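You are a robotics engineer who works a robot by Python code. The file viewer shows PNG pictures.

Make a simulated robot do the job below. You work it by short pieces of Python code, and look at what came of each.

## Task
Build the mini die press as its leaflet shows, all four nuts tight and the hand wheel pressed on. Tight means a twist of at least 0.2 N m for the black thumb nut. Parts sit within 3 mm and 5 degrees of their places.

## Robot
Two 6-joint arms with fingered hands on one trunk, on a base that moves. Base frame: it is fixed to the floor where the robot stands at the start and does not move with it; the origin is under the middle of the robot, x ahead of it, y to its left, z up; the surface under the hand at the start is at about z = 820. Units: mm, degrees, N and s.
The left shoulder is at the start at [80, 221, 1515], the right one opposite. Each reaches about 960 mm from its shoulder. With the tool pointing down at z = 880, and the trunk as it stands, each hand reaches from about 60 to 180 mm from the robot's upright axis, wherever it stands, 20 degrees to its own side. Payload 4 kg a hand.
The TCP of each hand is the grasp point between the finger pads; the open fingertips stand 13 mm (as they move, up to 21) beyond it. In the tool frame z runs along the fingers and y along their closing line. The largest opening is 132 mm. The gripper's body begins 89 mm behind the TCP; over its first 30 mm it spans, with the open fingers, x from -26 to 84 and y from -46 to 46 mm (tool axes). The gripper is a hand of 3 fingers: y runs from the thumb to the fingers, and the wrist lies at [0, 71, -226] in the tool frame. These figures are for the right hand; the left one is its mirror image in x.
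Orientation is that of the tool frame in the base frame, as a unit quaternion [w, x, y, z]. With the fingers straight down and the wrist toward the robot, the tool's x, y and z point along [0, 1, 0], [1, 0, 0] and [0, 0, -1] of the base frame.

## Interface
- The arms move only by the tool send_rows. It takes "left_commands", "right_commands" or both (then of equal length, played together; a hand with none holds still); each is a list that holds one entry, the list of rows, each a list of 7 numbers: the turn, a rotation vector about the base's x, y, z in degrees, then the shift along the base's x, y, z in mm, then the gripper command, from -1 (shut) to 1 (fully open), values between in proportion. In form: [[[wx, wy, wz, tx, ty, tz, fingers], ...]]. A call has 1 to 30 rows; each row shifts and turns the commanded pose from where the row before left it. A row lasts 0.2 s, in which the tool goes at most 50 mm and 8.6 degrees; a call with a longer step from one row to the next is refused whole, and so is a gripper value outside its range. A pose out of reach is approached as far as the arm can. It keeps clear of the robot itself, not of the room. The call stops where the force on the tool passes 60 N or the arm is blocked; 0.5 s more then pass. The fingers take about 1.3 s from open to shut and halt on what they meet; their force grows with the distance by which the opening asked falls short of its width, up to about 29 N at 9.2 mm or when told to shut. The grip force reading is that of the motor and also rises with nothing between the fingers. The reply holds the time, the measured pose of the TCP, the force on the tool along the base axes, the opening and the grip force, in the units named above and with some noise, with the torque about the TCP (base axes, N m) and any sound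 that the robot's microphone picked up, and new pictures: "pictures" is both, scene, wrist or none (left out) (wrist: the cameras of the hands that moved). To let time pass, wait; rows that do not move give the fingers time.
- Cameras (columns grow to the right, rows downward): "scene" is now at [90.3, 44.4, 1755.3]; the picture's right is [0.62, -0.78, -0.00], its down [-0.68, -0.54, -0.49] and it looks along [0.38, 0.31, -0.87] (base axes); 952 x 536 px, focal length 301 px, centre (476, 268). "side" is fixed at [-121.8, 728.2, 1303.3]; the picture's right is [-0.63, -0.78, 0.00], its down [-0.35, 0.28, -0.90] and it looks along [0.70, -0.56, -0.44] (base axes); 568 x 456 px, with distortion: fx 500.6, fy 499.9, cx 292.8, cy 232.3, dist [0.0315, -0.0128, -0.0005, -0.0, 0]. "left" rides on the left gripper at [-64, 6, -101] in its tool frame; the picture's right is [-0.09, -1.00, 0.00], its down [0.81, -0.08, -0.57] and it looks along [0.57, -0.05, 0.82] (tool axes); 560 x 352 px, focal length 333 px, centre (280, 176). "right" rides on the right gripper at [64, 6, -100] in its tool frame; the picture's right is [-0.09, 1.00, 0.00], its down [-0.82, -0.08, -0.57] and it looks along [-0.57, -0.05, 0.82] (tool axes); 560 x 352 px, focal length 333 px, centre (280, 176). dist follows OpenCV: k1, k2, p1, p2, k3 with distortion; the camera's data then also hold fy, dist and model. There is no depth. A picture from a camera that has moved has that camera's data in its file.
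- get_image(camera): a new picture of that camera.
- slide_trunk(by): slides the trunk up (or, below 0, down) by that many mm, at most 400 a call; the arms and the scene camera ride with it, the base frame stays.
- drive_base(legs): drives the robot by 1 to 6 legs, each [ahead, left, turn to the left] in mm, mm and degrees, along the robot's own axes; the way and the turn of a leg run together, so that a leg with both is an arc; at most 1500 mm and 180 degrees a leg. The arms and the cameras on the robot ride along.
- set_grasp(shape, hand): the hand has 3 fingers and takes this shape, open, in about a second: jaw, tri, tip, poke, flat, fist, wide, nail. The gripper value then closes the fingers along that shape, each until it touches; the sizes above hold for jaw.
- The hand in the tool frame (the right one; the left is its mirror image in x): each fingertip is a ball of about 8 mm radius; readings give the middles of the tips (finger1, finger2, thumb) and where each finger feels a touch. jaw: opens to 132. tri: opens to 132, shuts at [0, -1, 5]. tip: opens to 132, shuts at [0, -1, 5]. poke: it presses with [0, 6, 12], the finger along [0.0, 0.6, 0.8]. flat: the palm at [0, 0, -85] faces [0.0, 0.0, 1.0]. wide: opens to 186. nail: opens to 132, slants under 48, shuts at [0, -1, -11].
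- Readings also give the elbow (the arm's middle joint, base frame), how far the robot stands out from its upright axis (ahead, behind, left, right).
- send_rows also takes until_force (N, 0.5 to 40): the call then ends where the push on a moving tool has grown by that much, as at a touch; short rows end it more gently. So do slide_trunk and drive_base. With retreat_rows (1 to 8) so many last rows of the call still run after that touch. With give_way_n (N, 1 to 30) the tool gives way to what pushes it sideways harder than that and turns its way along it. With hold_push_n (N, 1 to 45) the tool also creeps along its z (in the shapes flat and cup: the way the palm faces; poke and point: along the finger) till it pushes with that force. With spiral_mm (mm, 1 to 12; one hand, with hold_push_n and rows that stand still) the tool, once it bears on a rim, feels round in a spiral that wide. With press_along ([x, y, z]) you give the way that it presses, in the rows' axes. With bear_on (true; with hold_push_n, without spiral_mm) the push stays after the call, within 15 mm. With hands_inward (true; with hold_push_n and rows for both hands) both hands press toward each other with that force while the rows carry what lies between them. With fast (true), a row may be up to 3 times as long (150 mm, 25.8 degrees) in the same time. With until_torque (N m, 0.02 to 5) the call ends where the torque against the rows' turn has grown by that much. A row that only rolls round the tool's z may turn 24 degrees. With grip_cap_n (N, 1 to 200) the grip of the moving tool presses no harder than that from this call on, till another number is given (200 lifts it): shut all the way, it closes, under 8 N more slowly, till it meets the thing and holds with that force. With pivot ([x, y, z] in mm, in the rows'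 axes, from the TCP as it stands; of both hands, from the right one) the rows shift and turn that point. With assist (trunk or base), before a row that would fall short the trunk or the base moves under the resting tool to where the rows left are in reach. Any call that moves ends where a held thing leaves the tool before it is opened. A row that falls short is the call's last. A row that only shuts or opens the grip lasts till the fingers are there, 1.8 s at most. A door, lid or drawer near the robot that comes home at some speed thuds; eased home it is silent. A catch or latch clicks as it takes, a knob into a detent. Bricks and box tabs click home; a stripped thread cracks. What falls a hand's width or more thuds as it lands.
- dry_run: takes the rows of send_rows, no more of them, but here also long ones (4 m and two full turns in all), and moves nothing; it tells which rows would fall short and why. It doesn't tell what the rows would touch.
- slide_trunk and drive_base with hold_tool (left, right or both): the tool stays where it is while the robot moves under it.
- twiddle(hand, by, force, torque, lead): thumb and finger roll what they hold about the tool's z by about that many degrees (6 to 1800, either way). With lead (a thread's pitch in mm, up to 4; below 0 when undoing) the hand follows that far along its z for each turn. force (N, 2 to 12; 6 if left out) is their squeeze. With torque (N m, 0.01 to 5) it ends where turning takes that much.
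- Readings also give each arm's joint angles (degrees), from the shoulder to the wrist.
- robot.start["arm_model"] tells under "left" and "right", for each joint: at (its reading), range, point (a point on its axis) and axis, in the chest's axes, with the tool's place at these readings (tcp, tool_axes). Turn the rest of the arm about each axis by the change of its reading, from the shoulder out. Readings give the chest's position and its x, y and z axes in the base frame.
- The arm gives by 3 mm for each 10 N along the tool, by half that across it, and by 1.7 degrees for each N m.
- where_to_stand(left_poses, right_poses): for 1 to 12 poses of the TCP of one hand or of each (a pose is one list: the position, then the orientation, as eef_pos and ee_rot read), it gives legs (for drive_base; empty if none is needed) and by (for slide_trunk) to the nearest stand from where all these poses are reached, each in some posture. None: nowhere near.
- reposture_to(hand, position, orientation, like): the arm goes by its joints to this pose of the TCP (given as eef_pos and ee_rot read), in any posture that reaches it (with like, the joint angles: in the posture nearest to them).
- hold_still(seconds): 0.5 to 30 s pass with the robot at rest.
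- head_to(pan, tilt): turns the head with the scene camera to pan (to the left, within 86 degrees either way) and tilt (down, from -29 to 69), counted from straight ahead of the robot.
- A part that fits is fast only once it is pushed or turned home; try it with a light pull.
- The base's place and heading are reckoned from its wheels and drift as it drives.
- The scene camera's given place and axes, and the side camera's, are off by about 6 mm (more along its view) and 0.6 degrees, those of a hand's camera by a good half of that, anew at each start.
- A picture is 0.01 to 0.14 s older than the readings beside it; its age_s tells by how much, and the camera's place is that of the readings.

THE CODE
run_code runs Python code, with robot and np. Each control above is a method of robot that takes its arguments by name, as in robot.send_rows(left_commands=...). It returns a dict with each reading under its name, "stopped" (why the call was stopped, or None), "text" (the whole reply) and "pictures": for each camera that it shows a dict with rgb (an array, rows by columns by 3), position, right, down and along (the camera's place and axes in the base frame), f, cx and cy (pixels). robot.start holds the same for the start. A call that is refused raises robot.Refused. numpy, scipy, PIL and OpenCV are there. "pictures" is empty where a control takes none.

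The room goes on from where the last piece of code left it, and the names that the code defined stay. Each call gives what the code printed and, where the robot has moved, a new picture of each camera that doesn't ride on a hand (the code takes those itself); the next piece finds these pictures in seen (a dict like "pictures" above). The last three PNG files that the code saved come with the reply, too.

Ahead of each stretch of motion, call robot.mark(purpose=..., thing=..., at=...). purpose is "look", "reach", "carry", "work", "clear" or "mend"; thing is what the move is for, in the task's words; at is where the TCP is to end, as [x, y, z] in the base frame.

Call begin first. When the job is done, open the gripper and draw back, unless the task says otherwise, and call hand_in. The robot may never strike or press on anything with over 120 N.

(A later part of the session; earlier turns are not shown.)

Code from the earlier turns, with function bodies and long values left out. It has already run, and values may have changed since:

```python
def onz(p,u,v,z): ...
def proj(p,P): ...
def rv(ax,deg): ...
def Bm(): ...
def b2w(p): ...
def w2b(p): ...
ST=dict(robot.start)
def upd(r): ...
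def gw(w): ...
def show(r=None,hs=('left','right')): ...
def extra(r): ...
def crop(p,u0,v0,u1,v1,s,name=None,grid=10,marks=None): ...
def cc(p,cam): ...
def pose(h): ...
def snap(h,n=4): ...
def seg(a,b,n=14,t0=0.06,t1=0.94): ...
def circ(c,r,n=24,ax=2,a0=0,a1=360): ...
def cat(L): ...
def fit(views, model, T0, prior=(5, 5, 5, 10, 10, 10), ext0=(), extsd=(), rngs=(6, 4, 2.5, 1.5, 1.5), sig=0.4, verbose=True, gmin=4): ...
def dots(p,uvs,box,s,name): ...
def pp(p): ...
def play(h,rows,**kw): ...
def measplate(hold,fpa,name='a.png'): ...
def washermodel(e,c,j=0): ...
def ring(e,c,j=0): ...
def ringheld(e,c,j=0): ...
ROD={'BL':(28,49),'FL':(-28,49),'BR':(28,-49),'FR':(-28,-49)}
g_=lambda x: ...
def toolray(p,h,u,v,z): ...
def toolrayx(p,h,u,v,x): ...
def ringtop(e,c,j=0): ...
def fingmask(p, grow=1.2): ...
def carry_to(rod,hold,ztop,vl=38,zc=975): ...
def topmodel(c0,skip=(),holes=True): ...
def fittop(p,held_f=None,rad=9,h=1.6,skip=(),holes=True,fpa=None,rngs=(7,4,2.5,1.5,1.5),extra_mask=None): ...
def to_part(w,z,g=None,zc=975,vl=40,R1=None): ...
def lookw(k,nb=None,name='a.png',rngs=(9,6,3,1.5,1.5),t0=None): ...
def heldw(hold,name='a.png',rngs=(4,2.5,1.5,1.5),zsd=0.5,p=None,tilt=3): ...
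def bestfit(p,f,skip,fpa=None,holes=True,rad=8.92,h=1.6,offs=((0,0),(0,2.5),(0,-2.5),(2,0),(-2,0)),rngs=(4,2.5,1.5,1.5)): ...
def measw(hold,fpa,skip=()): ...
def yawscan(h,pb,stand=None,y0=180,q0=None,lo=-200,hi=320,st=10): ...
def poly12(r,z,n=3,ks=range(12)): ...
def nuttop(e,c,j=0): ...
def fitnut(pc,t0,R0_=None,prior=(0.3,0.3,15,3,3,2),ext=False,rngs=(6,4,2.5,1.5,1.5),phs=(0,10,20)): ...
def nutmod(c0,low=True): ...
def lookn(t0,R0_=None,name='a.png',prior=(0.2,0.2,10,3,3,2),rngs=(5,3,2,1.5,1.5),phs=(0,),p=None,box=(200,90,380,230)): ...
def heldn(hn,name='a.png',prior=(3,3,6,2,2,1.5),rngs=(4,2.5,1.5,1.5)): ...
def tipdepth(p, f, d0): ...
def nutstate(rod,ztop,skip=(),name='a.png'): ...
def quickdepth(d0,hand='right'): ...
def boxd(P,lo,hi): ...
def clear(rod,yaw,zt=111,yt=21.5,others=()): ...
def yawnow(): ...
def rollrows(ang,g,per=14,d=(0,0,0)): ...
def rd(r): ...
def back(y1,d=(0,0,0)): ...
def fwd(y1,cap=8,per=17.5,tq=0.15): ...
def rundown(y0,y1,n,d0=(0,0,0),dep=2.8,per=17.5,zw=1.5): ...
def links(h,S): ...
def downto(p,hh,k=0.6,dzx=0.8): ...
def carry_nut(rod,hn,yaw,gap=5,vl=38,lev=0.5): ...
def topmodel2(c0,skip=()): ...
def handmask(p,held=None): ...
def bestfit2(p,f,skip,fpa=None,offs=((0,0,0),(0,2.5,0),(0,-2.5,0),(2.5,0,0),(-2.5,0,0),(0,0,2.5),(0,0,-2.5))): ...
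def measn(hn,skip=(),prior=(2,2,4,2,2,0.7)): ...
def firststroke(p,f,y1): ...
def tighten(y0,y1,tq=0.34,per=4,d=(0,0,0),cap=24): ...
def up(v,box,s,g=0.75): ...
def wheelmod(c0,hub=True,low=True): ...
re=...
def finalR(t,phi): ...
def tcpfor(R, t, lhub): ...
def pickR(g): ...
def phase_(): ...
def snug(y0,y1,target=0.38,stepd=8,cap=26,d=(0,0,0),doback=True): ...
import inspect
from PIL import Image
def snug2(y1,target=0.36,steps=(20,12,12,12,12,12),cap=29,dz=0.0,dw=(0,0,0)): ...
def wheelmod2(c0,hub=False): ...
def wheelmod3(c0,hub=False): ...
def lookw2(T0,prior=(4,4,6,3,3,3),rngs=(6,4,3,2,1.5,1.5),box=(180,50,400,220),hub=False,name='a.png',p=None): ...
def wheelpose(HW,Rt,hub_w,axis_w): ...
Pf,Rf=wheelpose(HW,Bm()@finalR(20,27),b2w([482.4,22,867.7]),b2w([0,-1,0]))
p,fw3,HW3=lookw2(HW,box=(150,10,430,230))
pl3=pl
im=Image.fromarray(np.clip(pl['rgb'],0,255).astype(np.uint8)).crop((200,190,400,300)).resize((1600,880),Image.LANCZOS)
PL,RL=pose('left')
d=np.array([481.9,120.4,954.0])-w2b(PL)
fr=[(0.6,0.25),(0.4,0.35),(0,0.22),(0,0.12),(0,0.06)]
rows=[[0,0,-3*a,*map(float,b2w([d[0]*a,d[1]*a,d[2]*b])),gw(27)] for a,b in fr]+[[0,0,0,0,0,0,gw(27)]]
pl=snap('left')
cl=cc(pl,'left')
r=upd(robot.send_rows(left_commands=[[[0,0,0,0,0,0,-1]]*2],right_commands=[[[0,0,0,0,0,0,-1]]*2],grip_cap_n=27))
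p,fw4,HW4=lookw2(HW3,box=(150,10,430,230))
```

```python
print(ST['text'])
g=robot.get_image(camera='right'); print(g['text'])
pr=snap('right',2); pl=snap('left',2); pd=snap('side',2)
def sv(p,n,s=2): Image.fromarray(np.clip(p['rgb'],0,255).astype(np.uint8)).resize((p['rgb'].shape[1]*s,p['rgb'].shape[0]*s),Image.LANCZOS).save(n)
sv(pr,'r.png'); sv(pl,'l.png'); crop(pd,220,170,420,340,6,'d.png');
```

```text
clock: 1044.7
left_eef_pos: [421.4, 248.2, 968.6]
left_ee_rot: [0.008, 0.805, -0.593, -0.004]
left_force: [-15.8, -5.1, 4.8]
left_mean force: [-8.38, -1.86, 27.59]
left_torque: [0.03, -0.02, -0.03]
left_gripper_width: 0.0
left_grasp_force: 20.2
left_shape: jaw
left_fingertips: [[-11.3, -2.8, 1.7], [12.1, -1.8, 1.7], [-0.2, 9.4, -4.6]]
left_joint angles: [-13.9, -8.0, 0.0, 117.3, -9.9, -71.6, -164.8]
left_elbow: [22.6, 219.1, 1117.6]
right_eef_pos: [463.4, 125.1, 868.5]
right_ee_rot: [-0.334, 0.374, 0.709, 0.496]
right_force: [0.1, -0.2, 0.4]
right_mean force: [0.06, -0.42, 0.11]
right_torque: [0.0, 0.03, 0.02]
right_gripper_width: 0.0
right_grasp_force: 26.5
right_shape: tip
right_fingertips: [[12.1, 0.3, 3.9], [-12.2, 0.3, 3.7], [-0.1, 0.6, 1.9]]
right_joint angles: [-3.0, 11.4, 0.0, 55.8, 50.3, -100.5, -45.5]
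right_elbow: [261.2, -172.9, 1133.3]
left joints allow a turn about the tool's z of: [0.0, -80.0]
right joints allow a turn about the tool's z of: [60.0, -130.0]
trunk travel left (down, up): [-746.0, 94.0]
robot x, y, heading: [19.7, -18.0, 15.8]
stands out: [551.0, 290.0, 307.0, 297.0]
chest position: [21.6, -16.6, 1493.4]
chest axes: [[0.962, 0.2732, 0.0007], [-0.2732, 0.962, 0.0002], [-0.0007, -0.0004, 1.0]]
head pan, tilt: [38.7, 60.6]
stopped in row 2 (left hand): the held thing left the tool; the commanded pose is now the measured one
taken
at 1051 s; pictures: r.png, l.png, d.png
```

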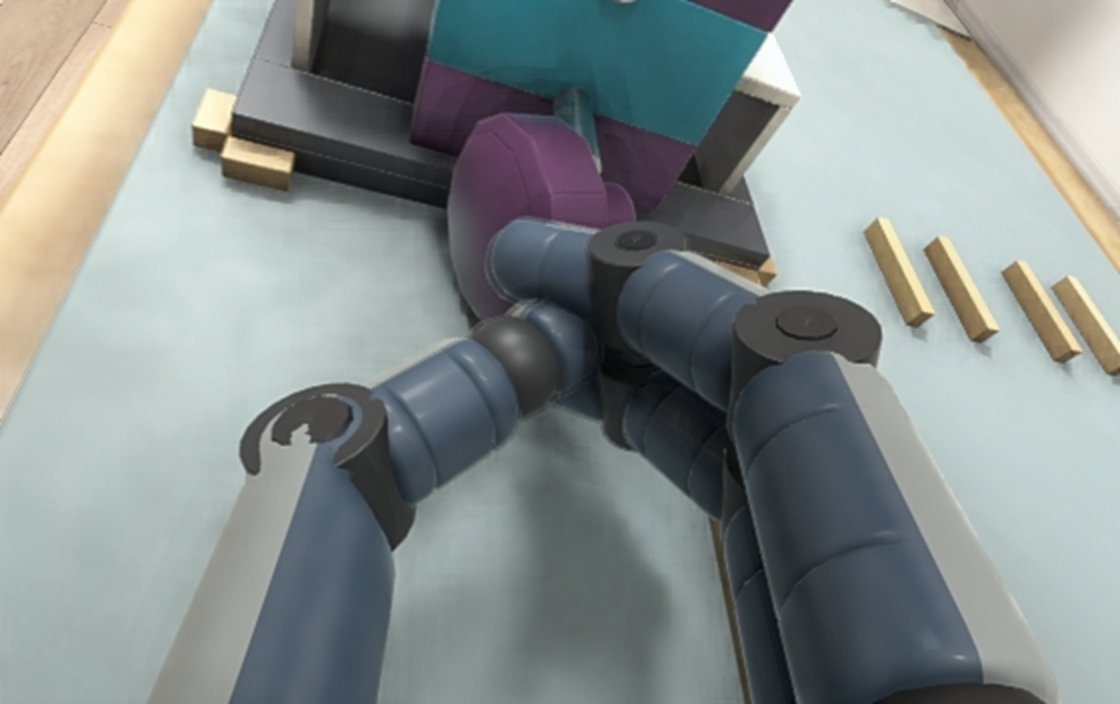

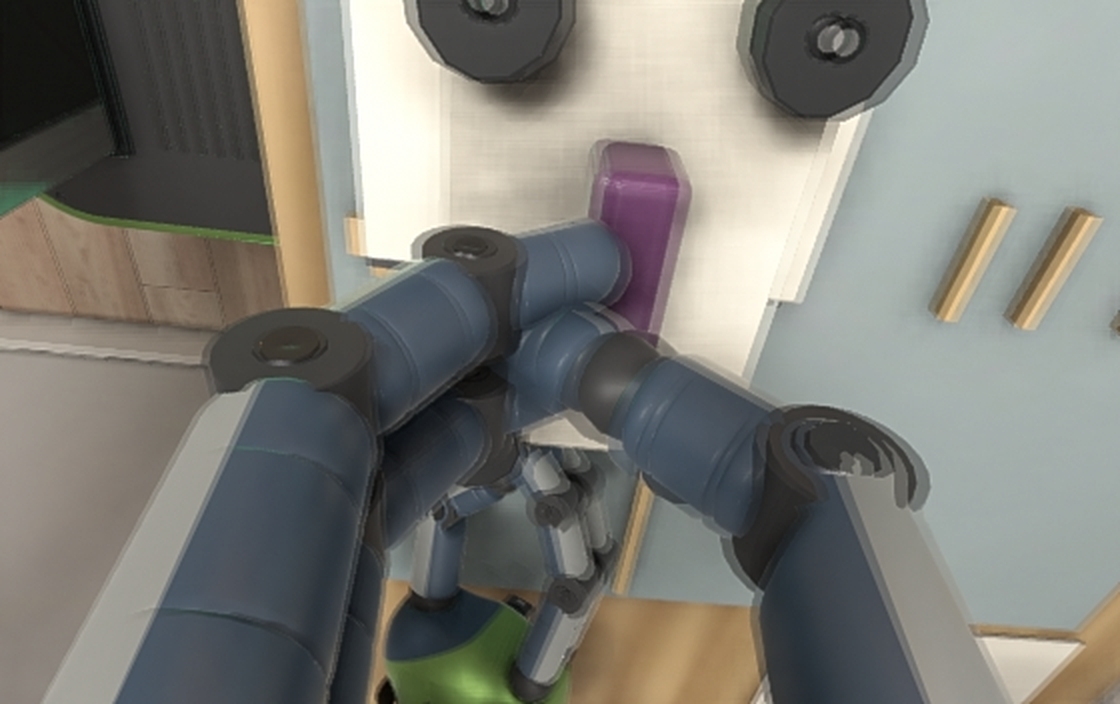

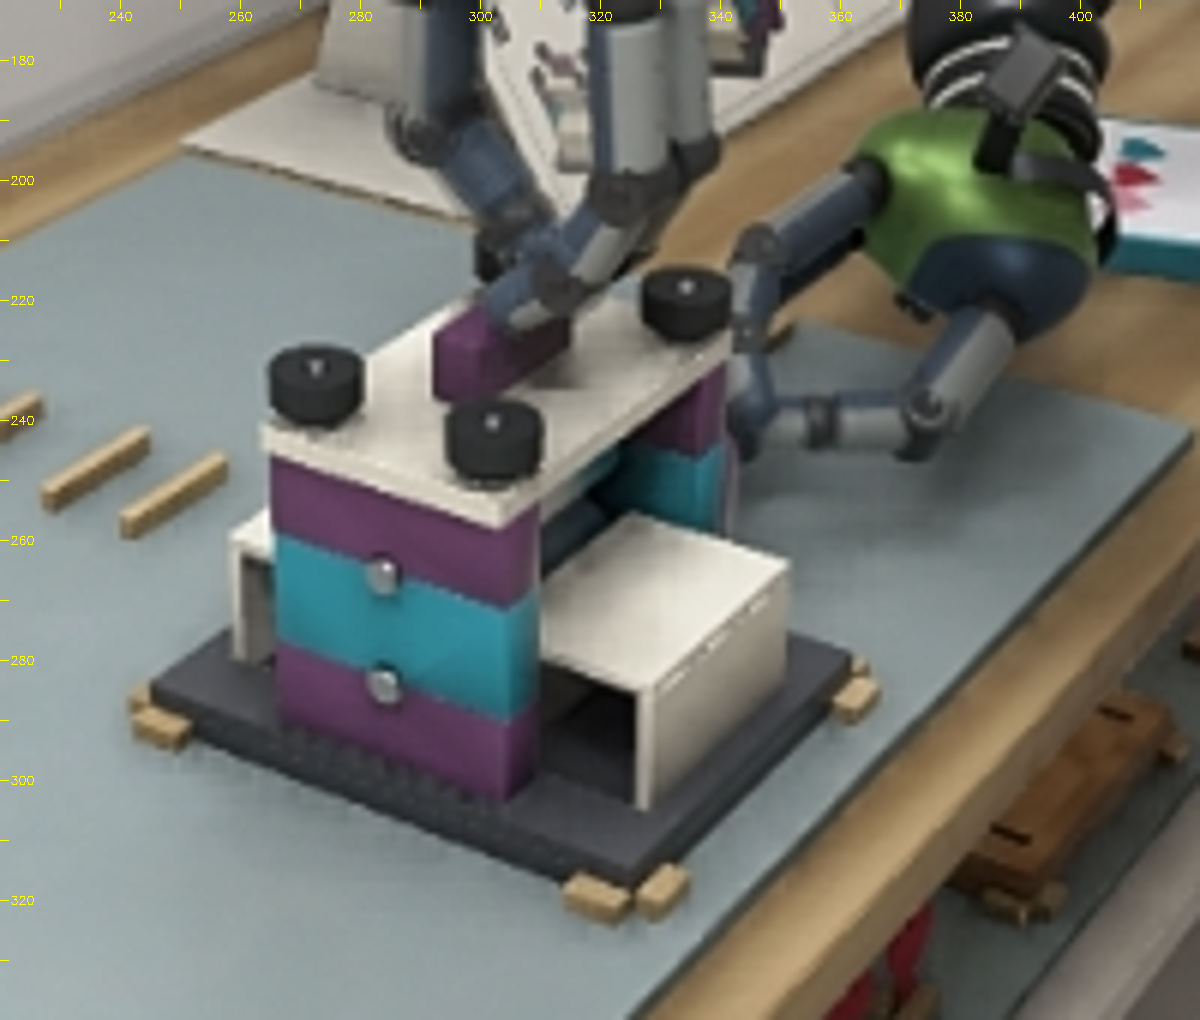

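```python
PL=np.array(ST['left_eef_pos'])
robot.mark(purpose='mend',thing='left hand off the handle',at=[float(x) for x in PL+[0,0,30]])
rows=[[0,0,0,0,0,14,gw(10)],[0,0,0,0,0,11,gw(30)],[0,0,0,0,0,5,gw(30)],[0,0,0,0,0,0,gw(30)],[0,0,0,0,0,0,gw(30)]]
r=play('left',rows); print(r['text'])
pr=snap('right',3); pl=snap('left',3); pd=snap('side',3)
sv(pr,'r.png'); sv(pl,'l.png'); crop(pd,220,170,420,340,6,'d.png');
```

```text
clock: 1052.4
left_eef_pos: [427.7, 250.1, 996.7]
left_ee_rot: [0.004, 0.805, -0.593, -0.001]
left_force: [0.4, -0.8, 1.1]
left_mean force: [0.18, -0.2, -0.06]
left_torque: [0.01, -0.03, -0.01]
left_gripper_width: 28.7
left_grasp_force: 0.0
left_shape: jaw
left_fingertips: [[-11.0, 22.9, 5.3], [11.9, 23.2, 4.6], [-0.3, -23.7, 4.0]]
left_joint angles: [-13.8, -6.6, 0.0, 121.0, -9.8, -75.8, -165.6]
left_elbow: [30.1, 218.0, 1116.9]
right_eef_pos: [463.4, 125.7, 869.3]
right_ee_rot: [-0.335, 0.375, 0.709, 0.495]
right_force: [0.2, -0.3, 0.4]
right_mean force: [0.04, 0.19, -0.1]
right_torque: [0.0, 0.02, 0.03]
right_gripper_width: 0.0
right_grasp_force: 27.3
right_shape: tip
right_fingertips: [[11.5, -1.8, 2.3], [-12.6, -1.6, 3.8], [-0.4, 1.9, -0.5]]
right_joint angles: [-3.1, 11.2, 0.0, 56.1, 50.3, -100.5, -45.4]
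right_elbow: [260.5, -169.7, 1130.3]
left joints allow a turn about the tool's z of: [0.0, -70.0]
trunk travel left (down, up): [-746.0, 94.0]
robot x, y, heading: [19.8, -18.0, 15.8]
stands out: [553.0, 290.0, 308.0, 296.0]
chest position: [23.5, -14.9, 1493.7]
chest axes: [[0.962, 0.2732, -0.0016], [-0.2732, 0.962, 0.0], [0.0015, 0.0005, 1.0]]
head pan, tilt: [38.7, 60.6]
at 1054 s; pictures: scene, side, r.png, l.png, d.png
```

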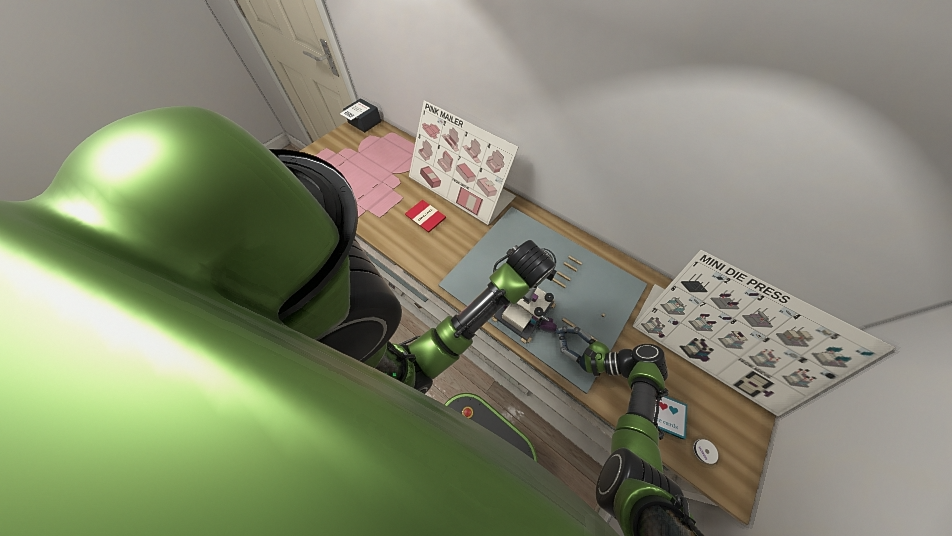

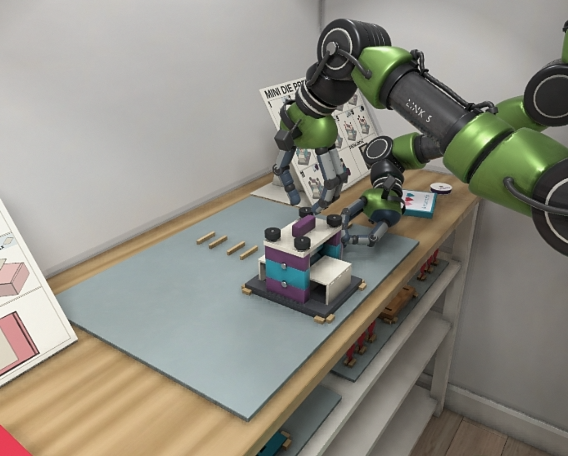

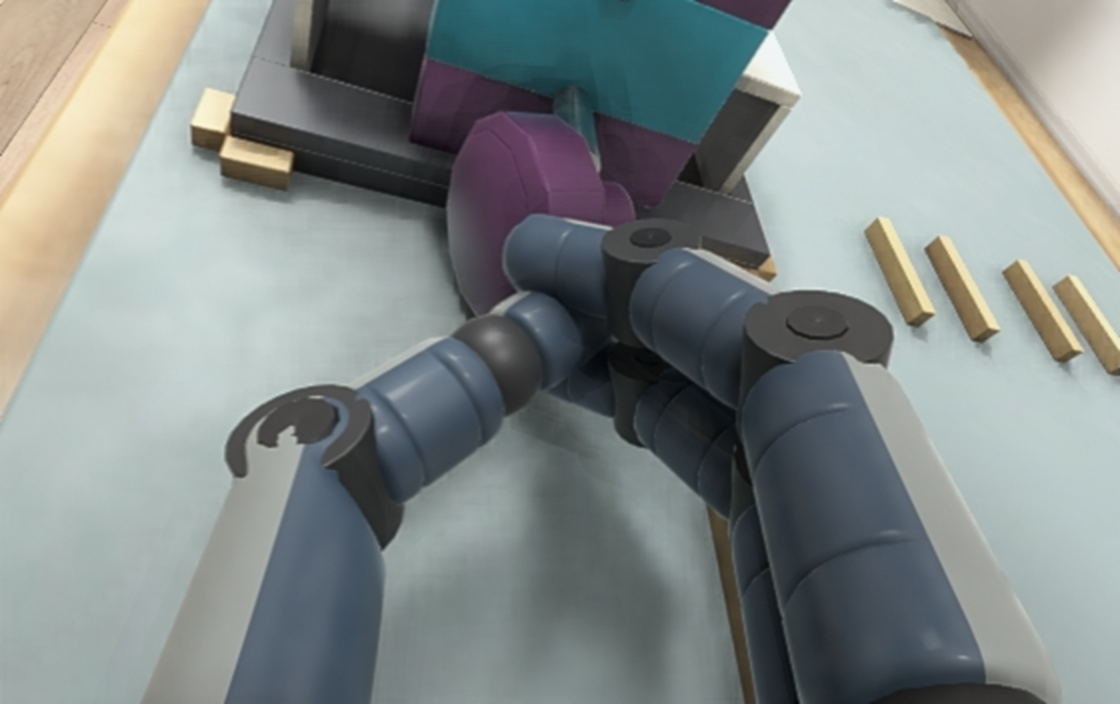

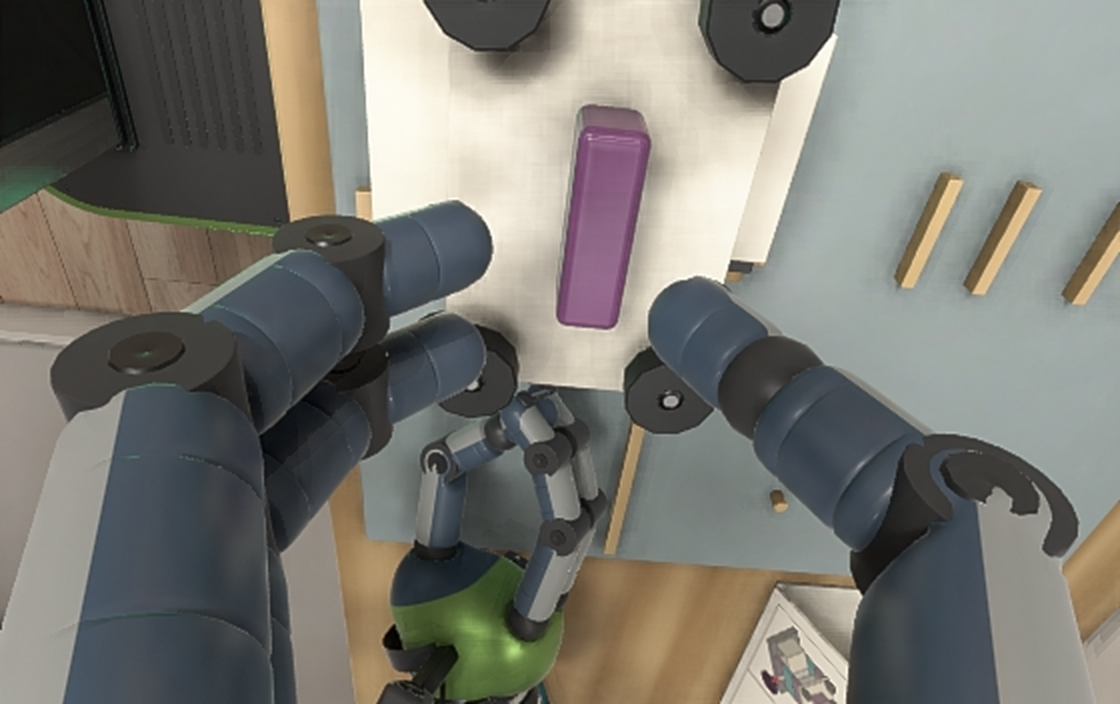

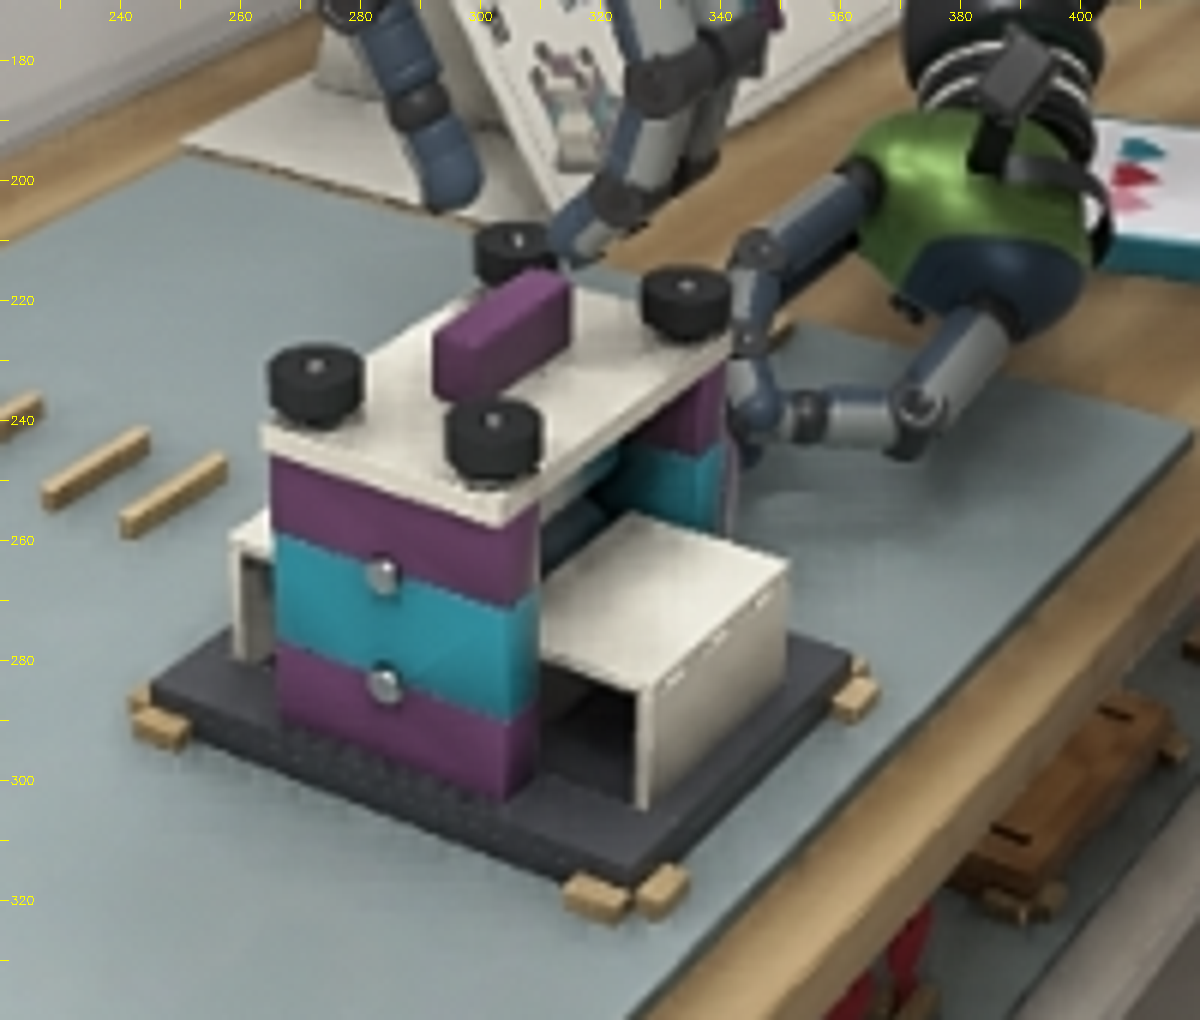

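```python
PR=np.array(ST['right_eef_pos'])
d=b2w([0,-32,12])
robot.mark(purpose='mend',thing='hand wheel: right hand back from it',at=[float(x) for x in PR+d])
rows=[[0,0,0,*map(float,d*s),g] for s,g in((0.25,gw(4)),(0.4,gw(20)),(0.25,gw(45)),(0.1,gw(62)),(0,gw(62)),(0,gw(62)))]
r=play('right',rows); show(r); extra(r)
pr=snap('right',4); pl=snap('left',4); pd=snap('side',4); ps=snap('scene',4)
sv(pr,'r.png'); sv(pl,'l.png'); crop(ps,470,270,630,400,8,'s.png');
print(ST['clock'])
```

```text
left b [481.79 120.63 996.14] yaw -179.0 z [-0.006, -0.004, -1.0] F [-0.47 -0.18  0.1 ] T [-0.01  0.02 -0.03] w 28.7 g 0.1 q [-14, -7, 121, -10, -76, -166]
right b [481.82 -41.96 879.58] yaw -1.4 z [0.168, 0.944, -0.285] F [0.66 0.12 0.5 ] T [-0.01  0.01  0.03] w 61.6 g 0.1 q [1, 10, 60, 48, -105, -46]
  | right joints allow a turn about the tool's z of: [220.0, -130.0]
1055.3
at 1055 s; pictures: scene, side, r.png, l.png, s.png
```

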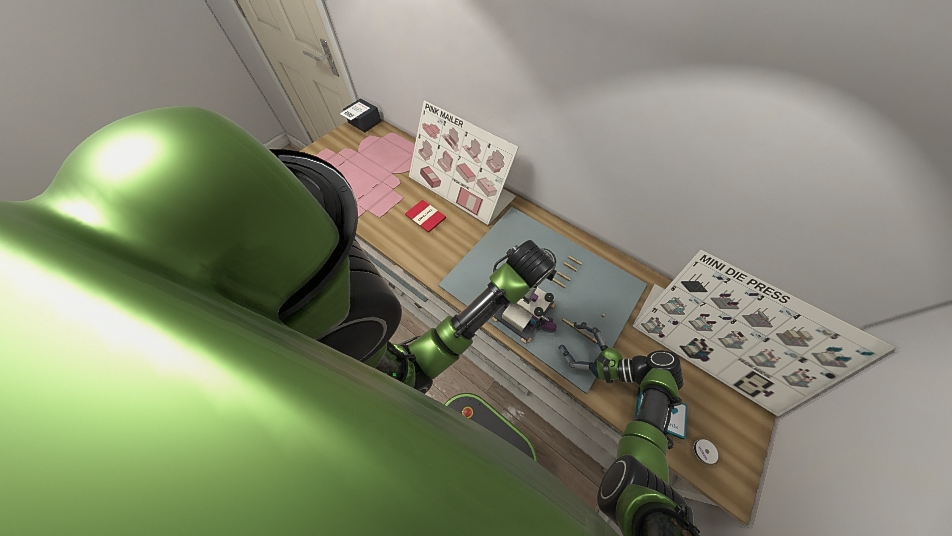

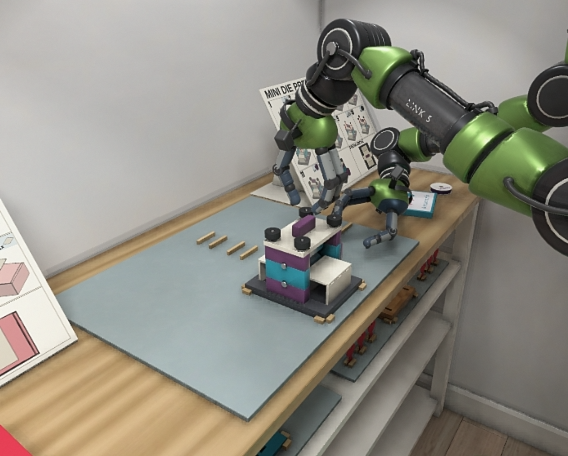

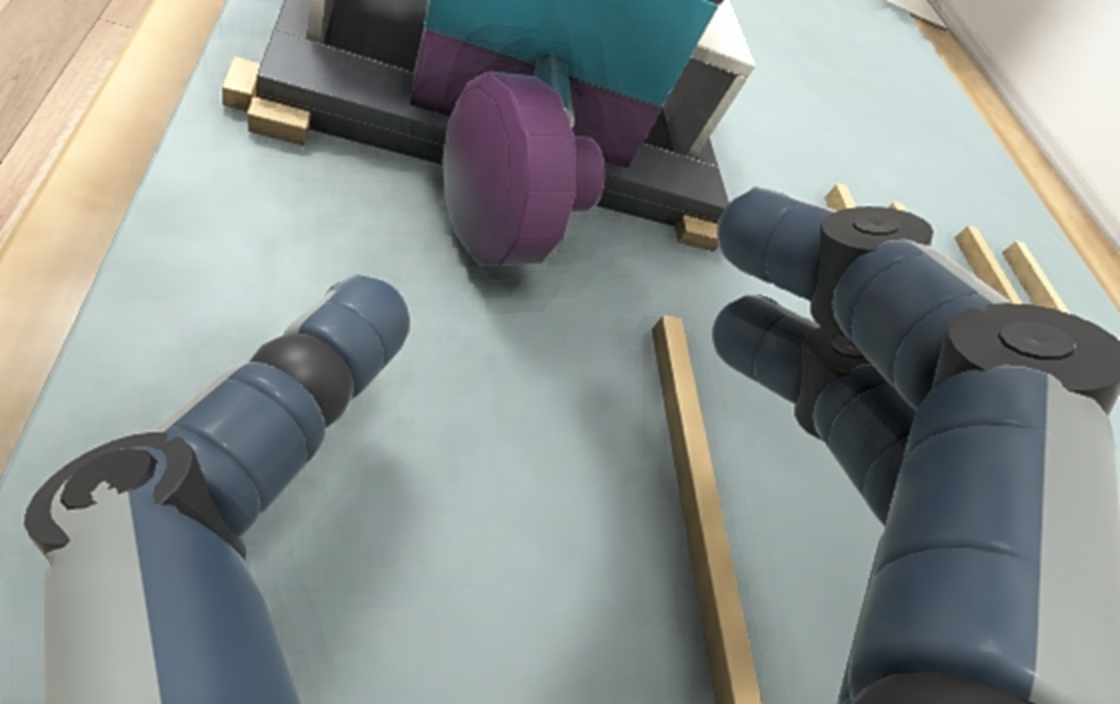

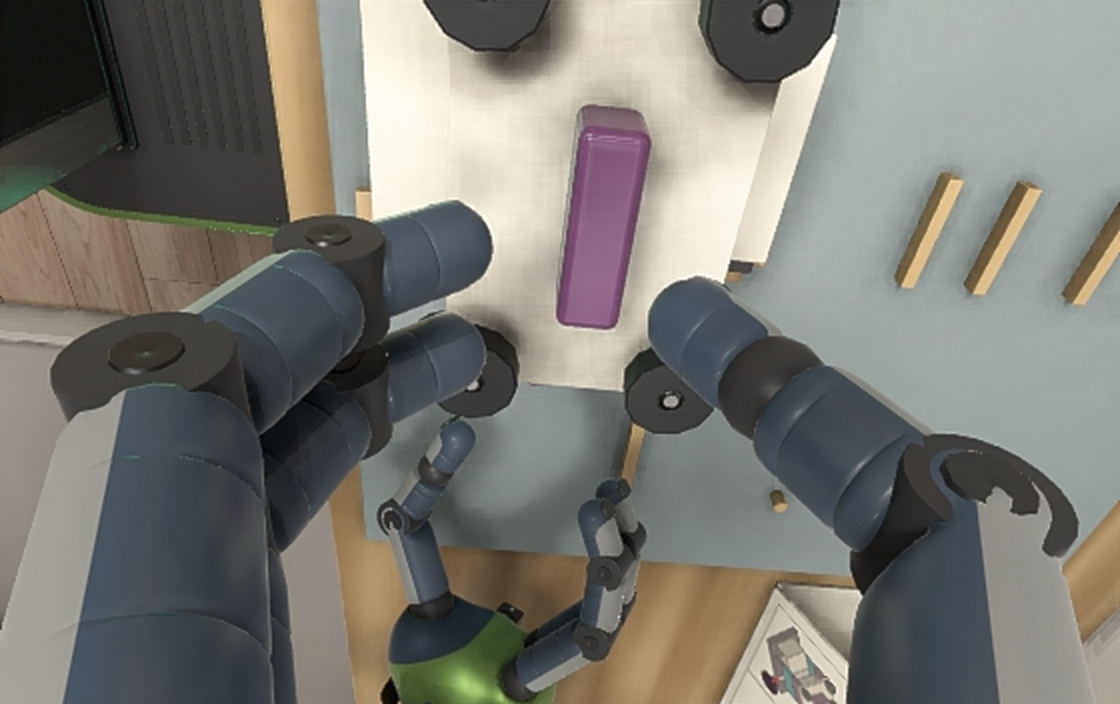

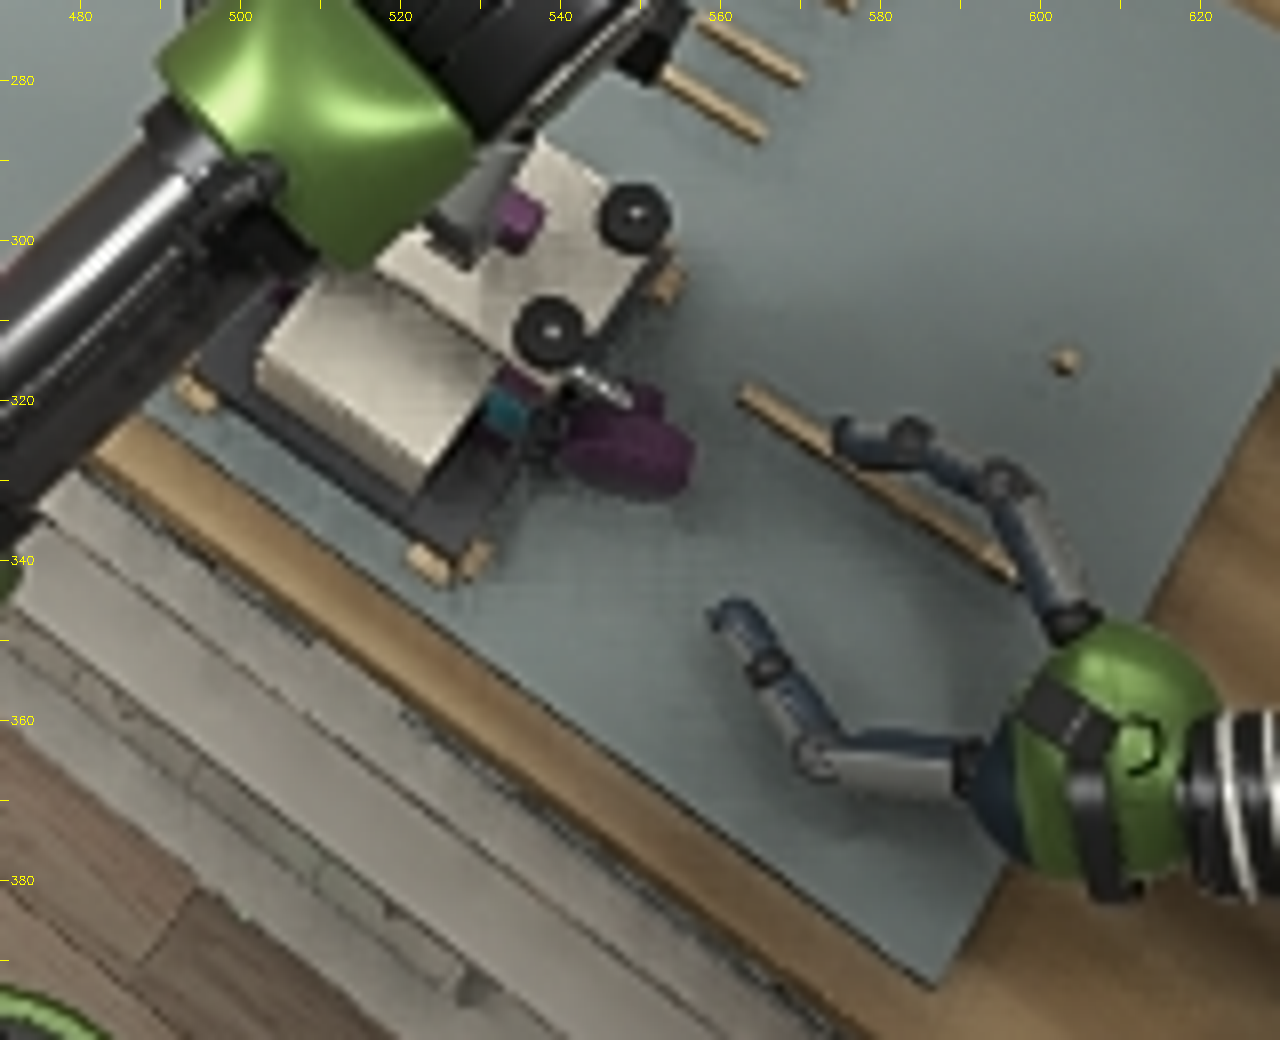

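```python
import io,contextlib
pr5,pl5,pd5,ps5=pr,pl,pd,ps
HAND='left'
def nutfit(p,t0,hand,phs=(0,10,20),offs=((0,0,0),)):
    c=cc(p,hand); global HAND; H0=HAND; HAND=hand; c['mask']=handmask(p); HAND=H0
    best=None
    for o in offs:
      for ph in phs:
        s=io.StringIO()
        R0=Bm()@rv([0,0,1],ph); c0=R0.T@(c['position']-t0)
        M=lambda e,c_,j=0: cat(poly12(13.0,0,5)+[circ([0,0,0],2.05,12)]) 
        with contextlib.redirect_stdout(s): g=fit(c,M,(R0,t0+b2w(o)),prior=(0.2,0.2,10,4,4,0.7),rngs=(4,3,2,1.5,1.5))
        import re; m=re.search(r'fit n (\d+) med ([\d.]+) inl ([\d.]+)',s.getvalue()); sc=int(m[1])*float(m[3])-30*float(m[2])
        if best is None or sc>best[0]: best=(sc,g,m.groups())
    x=w2b(best[1]['R'][:,0]); return best[1],np.degrees(np.arctan2(x[1],x[0]))%30,best[2]
c5=cc(pl5,'left')
for nm,uv in (('BL',(386.2,7.8)),('BR',(335.6,200.3))):
    W=onz(c5,*uv,952.0); print(nm,w2b(W),w2b(W)-np.r_[ROD[nm],0])
for P_,off,tag in((pl3,[0,0,0],'before'),(pl5,[6,1,0],'after')):
    uvs=[]
    for nm in ROD:
        g,ph,q=nutfit(P_,pp([*ROD[nm],110])+b2w(off),'left',offs=((0,0,0),(1.5,0,0),(-1.5,0,0),(0,1.5,0),(0,-1.5,0))); print(tag,nm,w2b(g['t']),'phase %.1f'%ph,q); uvs.append(g['uv'][0])
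    dots(cc(P_,'left'),uvs,(170,0,450,260),5,tag+'.png')
```

```text
BL [515.84 169.45 952.  ] [487.84 120.45 952.  ]
BR [516.32  71.4  952.  ] [488.32 120.4  952.  ]
before BL [510.54 169.41 952.27] phase 19.5 ('53', '0.16', '0.98')
before FL [453.73 168.16 945.42] phase 22.9 ('25', '0.16', '0.88')
before BR [511.1   69.68 950.27] phase 17.6 ('72', '0.24', '0.9')
before FR [454.37  71.1  951.73] phase 26.4 ('29', '0.13', '1.0')
after BL [515.64 169.55 952.48] phase 19.7 ('45', '0.18', '0.91')
after FL [459.93 169.24 951.85] phase 23.2 ('25', '0.13', '0.96')
after BR [516.31  70.98 951.73] phase 20.9 ('54', '0.16', '0.93')
after FR [459.99  68.38 948.97] phase 1.1 ('30', '0.17', '0.87')
at 1055 s; pictures: before.png, after.png
```

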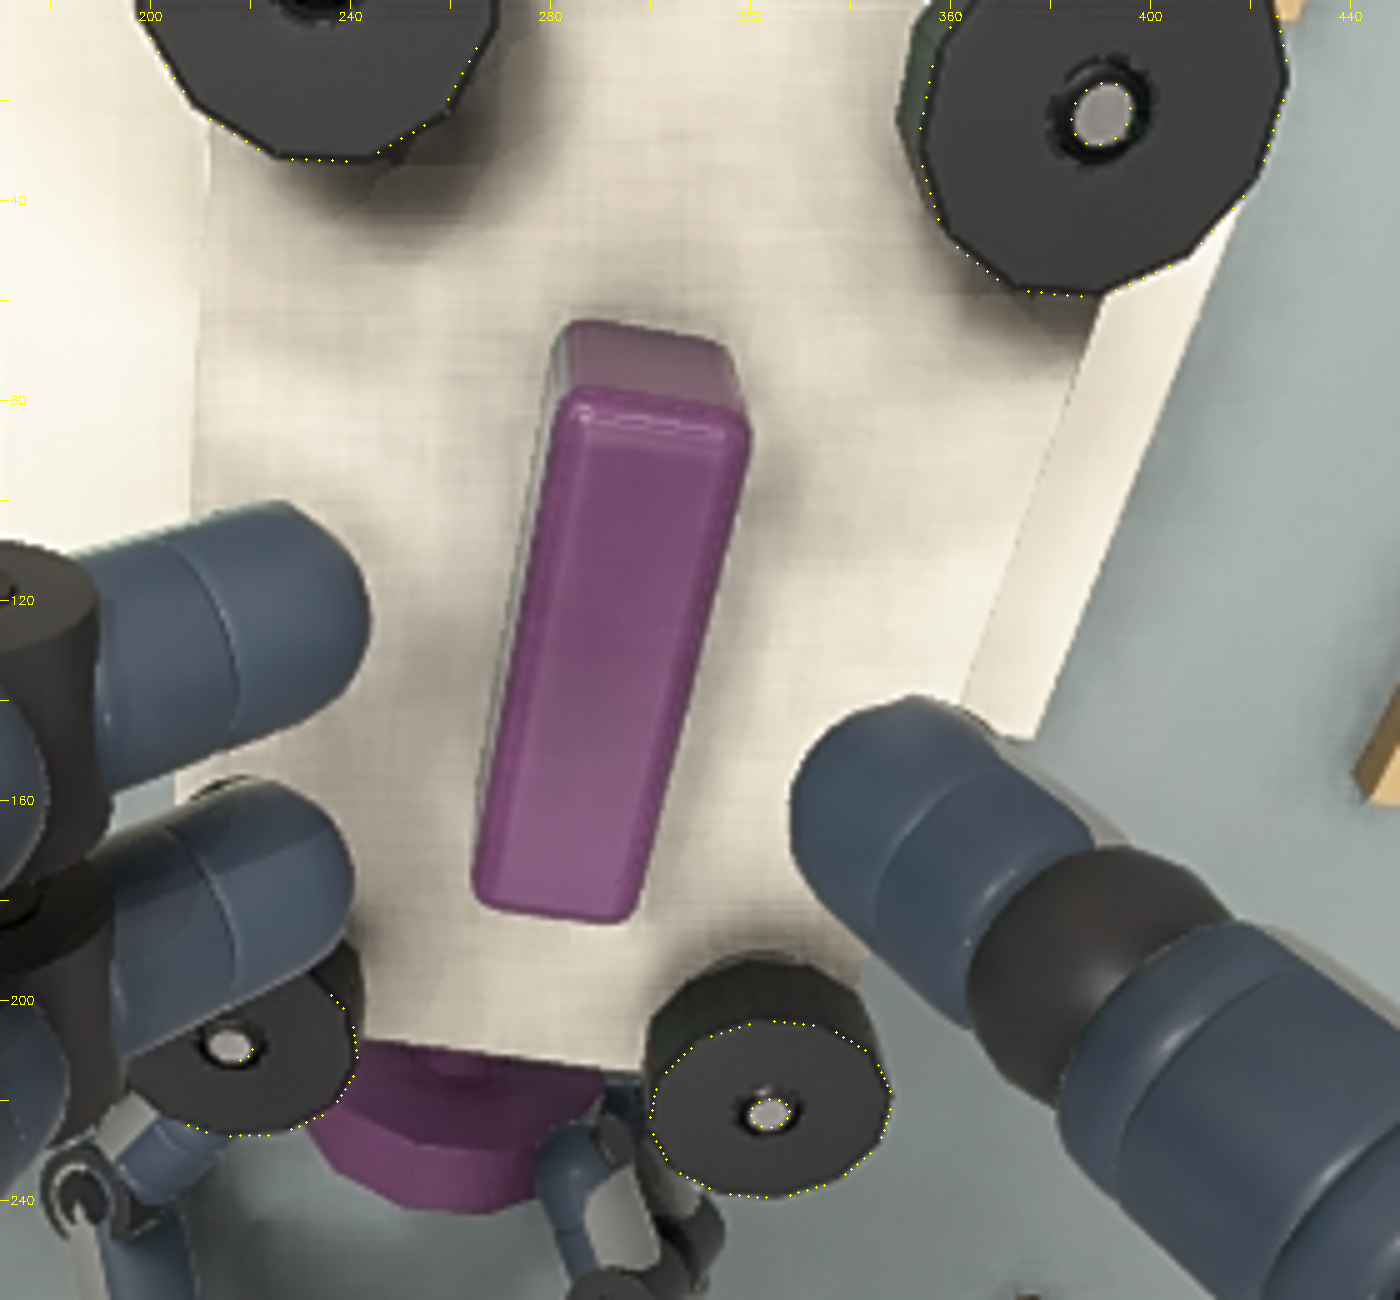

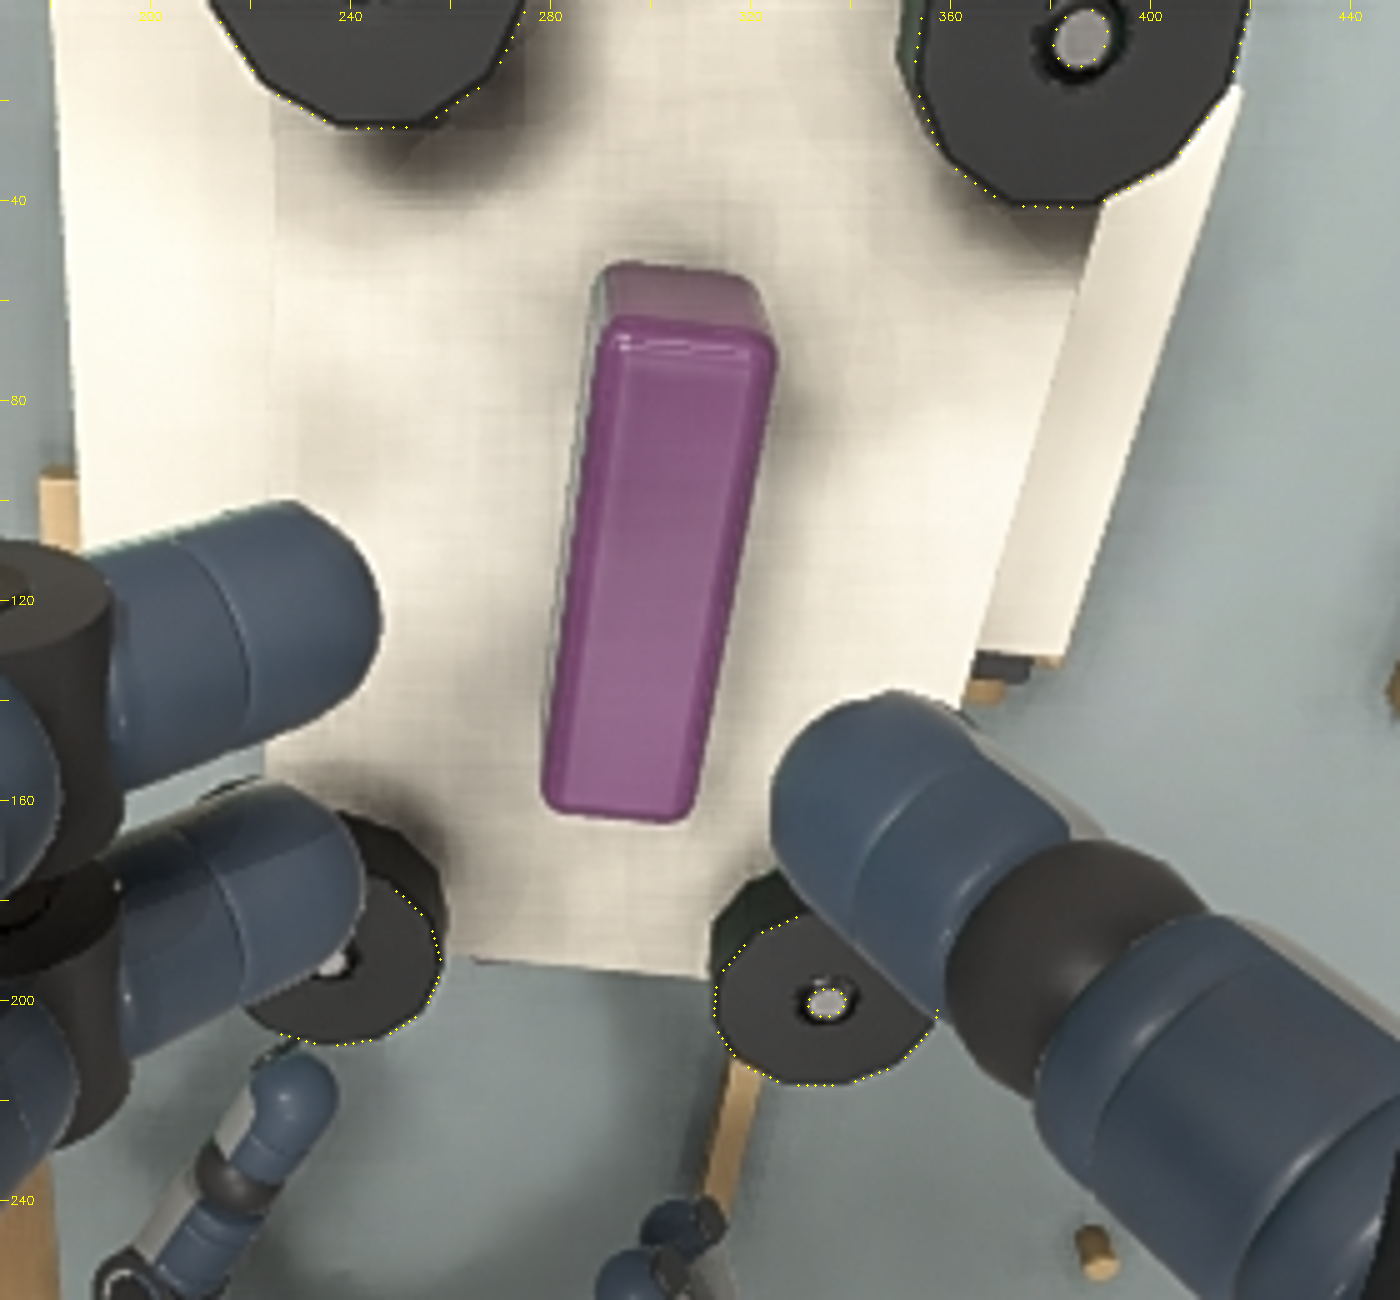

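```python
HAND='right'
c=cc(pr5,'right'); c['mask']=handmask(pr5)
W=onz(c,262,85,852.8); print(w2b(W))
def wheelmod4(c0):
    # c0: camera in wheel frame; z from hub end to dome
    n=lambda k: np.array([np.cos(np.radians(30*k+15)),np.sin(np.radians(30*k+15)),0])
    visf=[k for k in range(12) if n(k)@c0>25.1+3]
    E=[]; domeside=c0[2]>34
    def m(e,c_,j=0):
        rc,zc,rh=e if len(e) else WH4
        E=[]
        if domeside:
            E+=poly12(26,34,6)+poly12(26,20,6,visf)+poly12(rc,zc,5,visf)
        else:
            E+=poly12(26,20,6)+poly12(26,34,6,visf)
        for k in range(12):
            if (k in visf) or ((k-1)%12 in visf):
                v=26*np.array([np.cos(np.radians(30*k)),np.sin(np.radians(30*k)),0]); E.append(seg(v+[0,0,21],v+[0,0,33],5))
        an=np.degrees(np.arctan2(c0[1],c0[0]))
        E.append(circ([0,0,0],rh,14,2,an-70,an+80))
        for s in(-1,1):
            t=np.radians(an+s*np.degrees(np.arccos(10/np.hypot(c0[0],c0[1])))); v=rh*np.array([np.cos(t),np.sin(t),0]); E.append(seg(v+[0,0,1],v+[0,0,8],5))
        return cat(E)
    return m
WH4=[22,36.5,10]
def wheelR(head):  # head: bench heading of the dome side; a flat lies on the mat
    z=np.array([np.cos(np.radians(head)),np.sin(np.radians(head)),0]); x=np.array([0,0,1.]); y=np.cross(z,x)
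    return Bm()@np.c_[x,y,z]@rv([0,0,1],15)
res=[]
for head in (175,180,185,190,195,200,205):
  for dx in (-3,0,3):
    R0=wheelR(head); t0=W+b2w([dx,0,0])-R0[:,2]*27; c0=R0.T@(c['position']-t0); s=io.StringIO()
    with contextlib.redirect_stdout(s): g=fit(c,wheelmod4(c0),(R0,t0),prior=(6,2,2,3,5,5),rngs=(7,5,3,2,1.5,1.5))
    m=re.search(r'fit n (\d+) med ([\d.]+) inl ([\d.]+)',s.getvalue()); res.append((int(m[1])*float(m[3]),head,dx,g,s.getvalue()))
res.sort(key=lambda x:-x[0])
for x in res[:4]: g=x[3]; print(x[:3],x[4].strip(),'centre',w2b(g['t']+27*g['R'][:,2]),'axis',w2b(g['R'][:,2]))
g=res[0][3]; c0=g['R'].T@(c['position']-g['t'])
g=fit(c,wheelmod4(c0),(g['R'],g['t']),prior=(6,2,2,3,5,5),ext0=WH4,extsd=(2,2,2),rngs=(3,2,1.5,1.5)); print(g['ext'],'centre',w2b(g['t']+27*g['R'][:,2]),'axis',w2b(g['R'][:,2]),w2b(g['R']@rv([0,0,1],-15)[:,0]))
fwd5=g
dots(c,g['uv'],(200,15,340,150),9,'a.png')
```

```text
[484.32  34.28 852.8 ]
(101.32000000000001, 180, -3) fit n 149 med 0.39 inl 0.68 x [20.82 -1.1  -9.41  1.49  2.31  5.6 ] sd [0.23 0.19 0.39 0.23 0.52 0.09] centre [477.48  27.37 854.84] axis [-0.93 -0.35  0.04]
(100.32000000000001, 185, -3) fit n 152 med 0.38 inl 0.66 x [15.92 -0.19 -9.61  0.93  0.59  5.45] sd [0.23 0.19 0.37 0.23 0.5  0.12] centre [477.49  27.43 854.77] axis [-0.93 -0.35  0.05]
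(97.6, 195, -3) fit n 160 med 0.5 inl 0.61 x [ 6.32 -0.84  3.71  2.19 -4.75  6.4 ] sd [0.2  0.22 0.4  0.17 0.35 0.16] centre [477.1   25.92 856.63] axis [-0.93 -0.36  0.02]
(96.99, 200, 0) fit n 159 med 0.52 inl 0.61 x [ 1.55  0.63  3.73  1.97 -5.45  9.65] sd [0.19 0.21 0.41 0.17 0.33 0.18] centre [477.1   25.94 856.61] axis [-0.93 -0.36  0.02]
fit n 163 med 0.31 inl 0.75 x [ 0.99 -0.68 -2.06 -0.38  1.66 -0.83 22.76 36.94 11.53] sd [0.21 0.25 0.24 0.27 0.38 0.23 0.25 0.25 0.16]
[22.76 36.94 11.53] centre [477.83  28.71 853.99] axis [-0.93 -0.37  0.03] [ 0.11 -0.18  0.98]
at 1055 s; pictures: a.png
```

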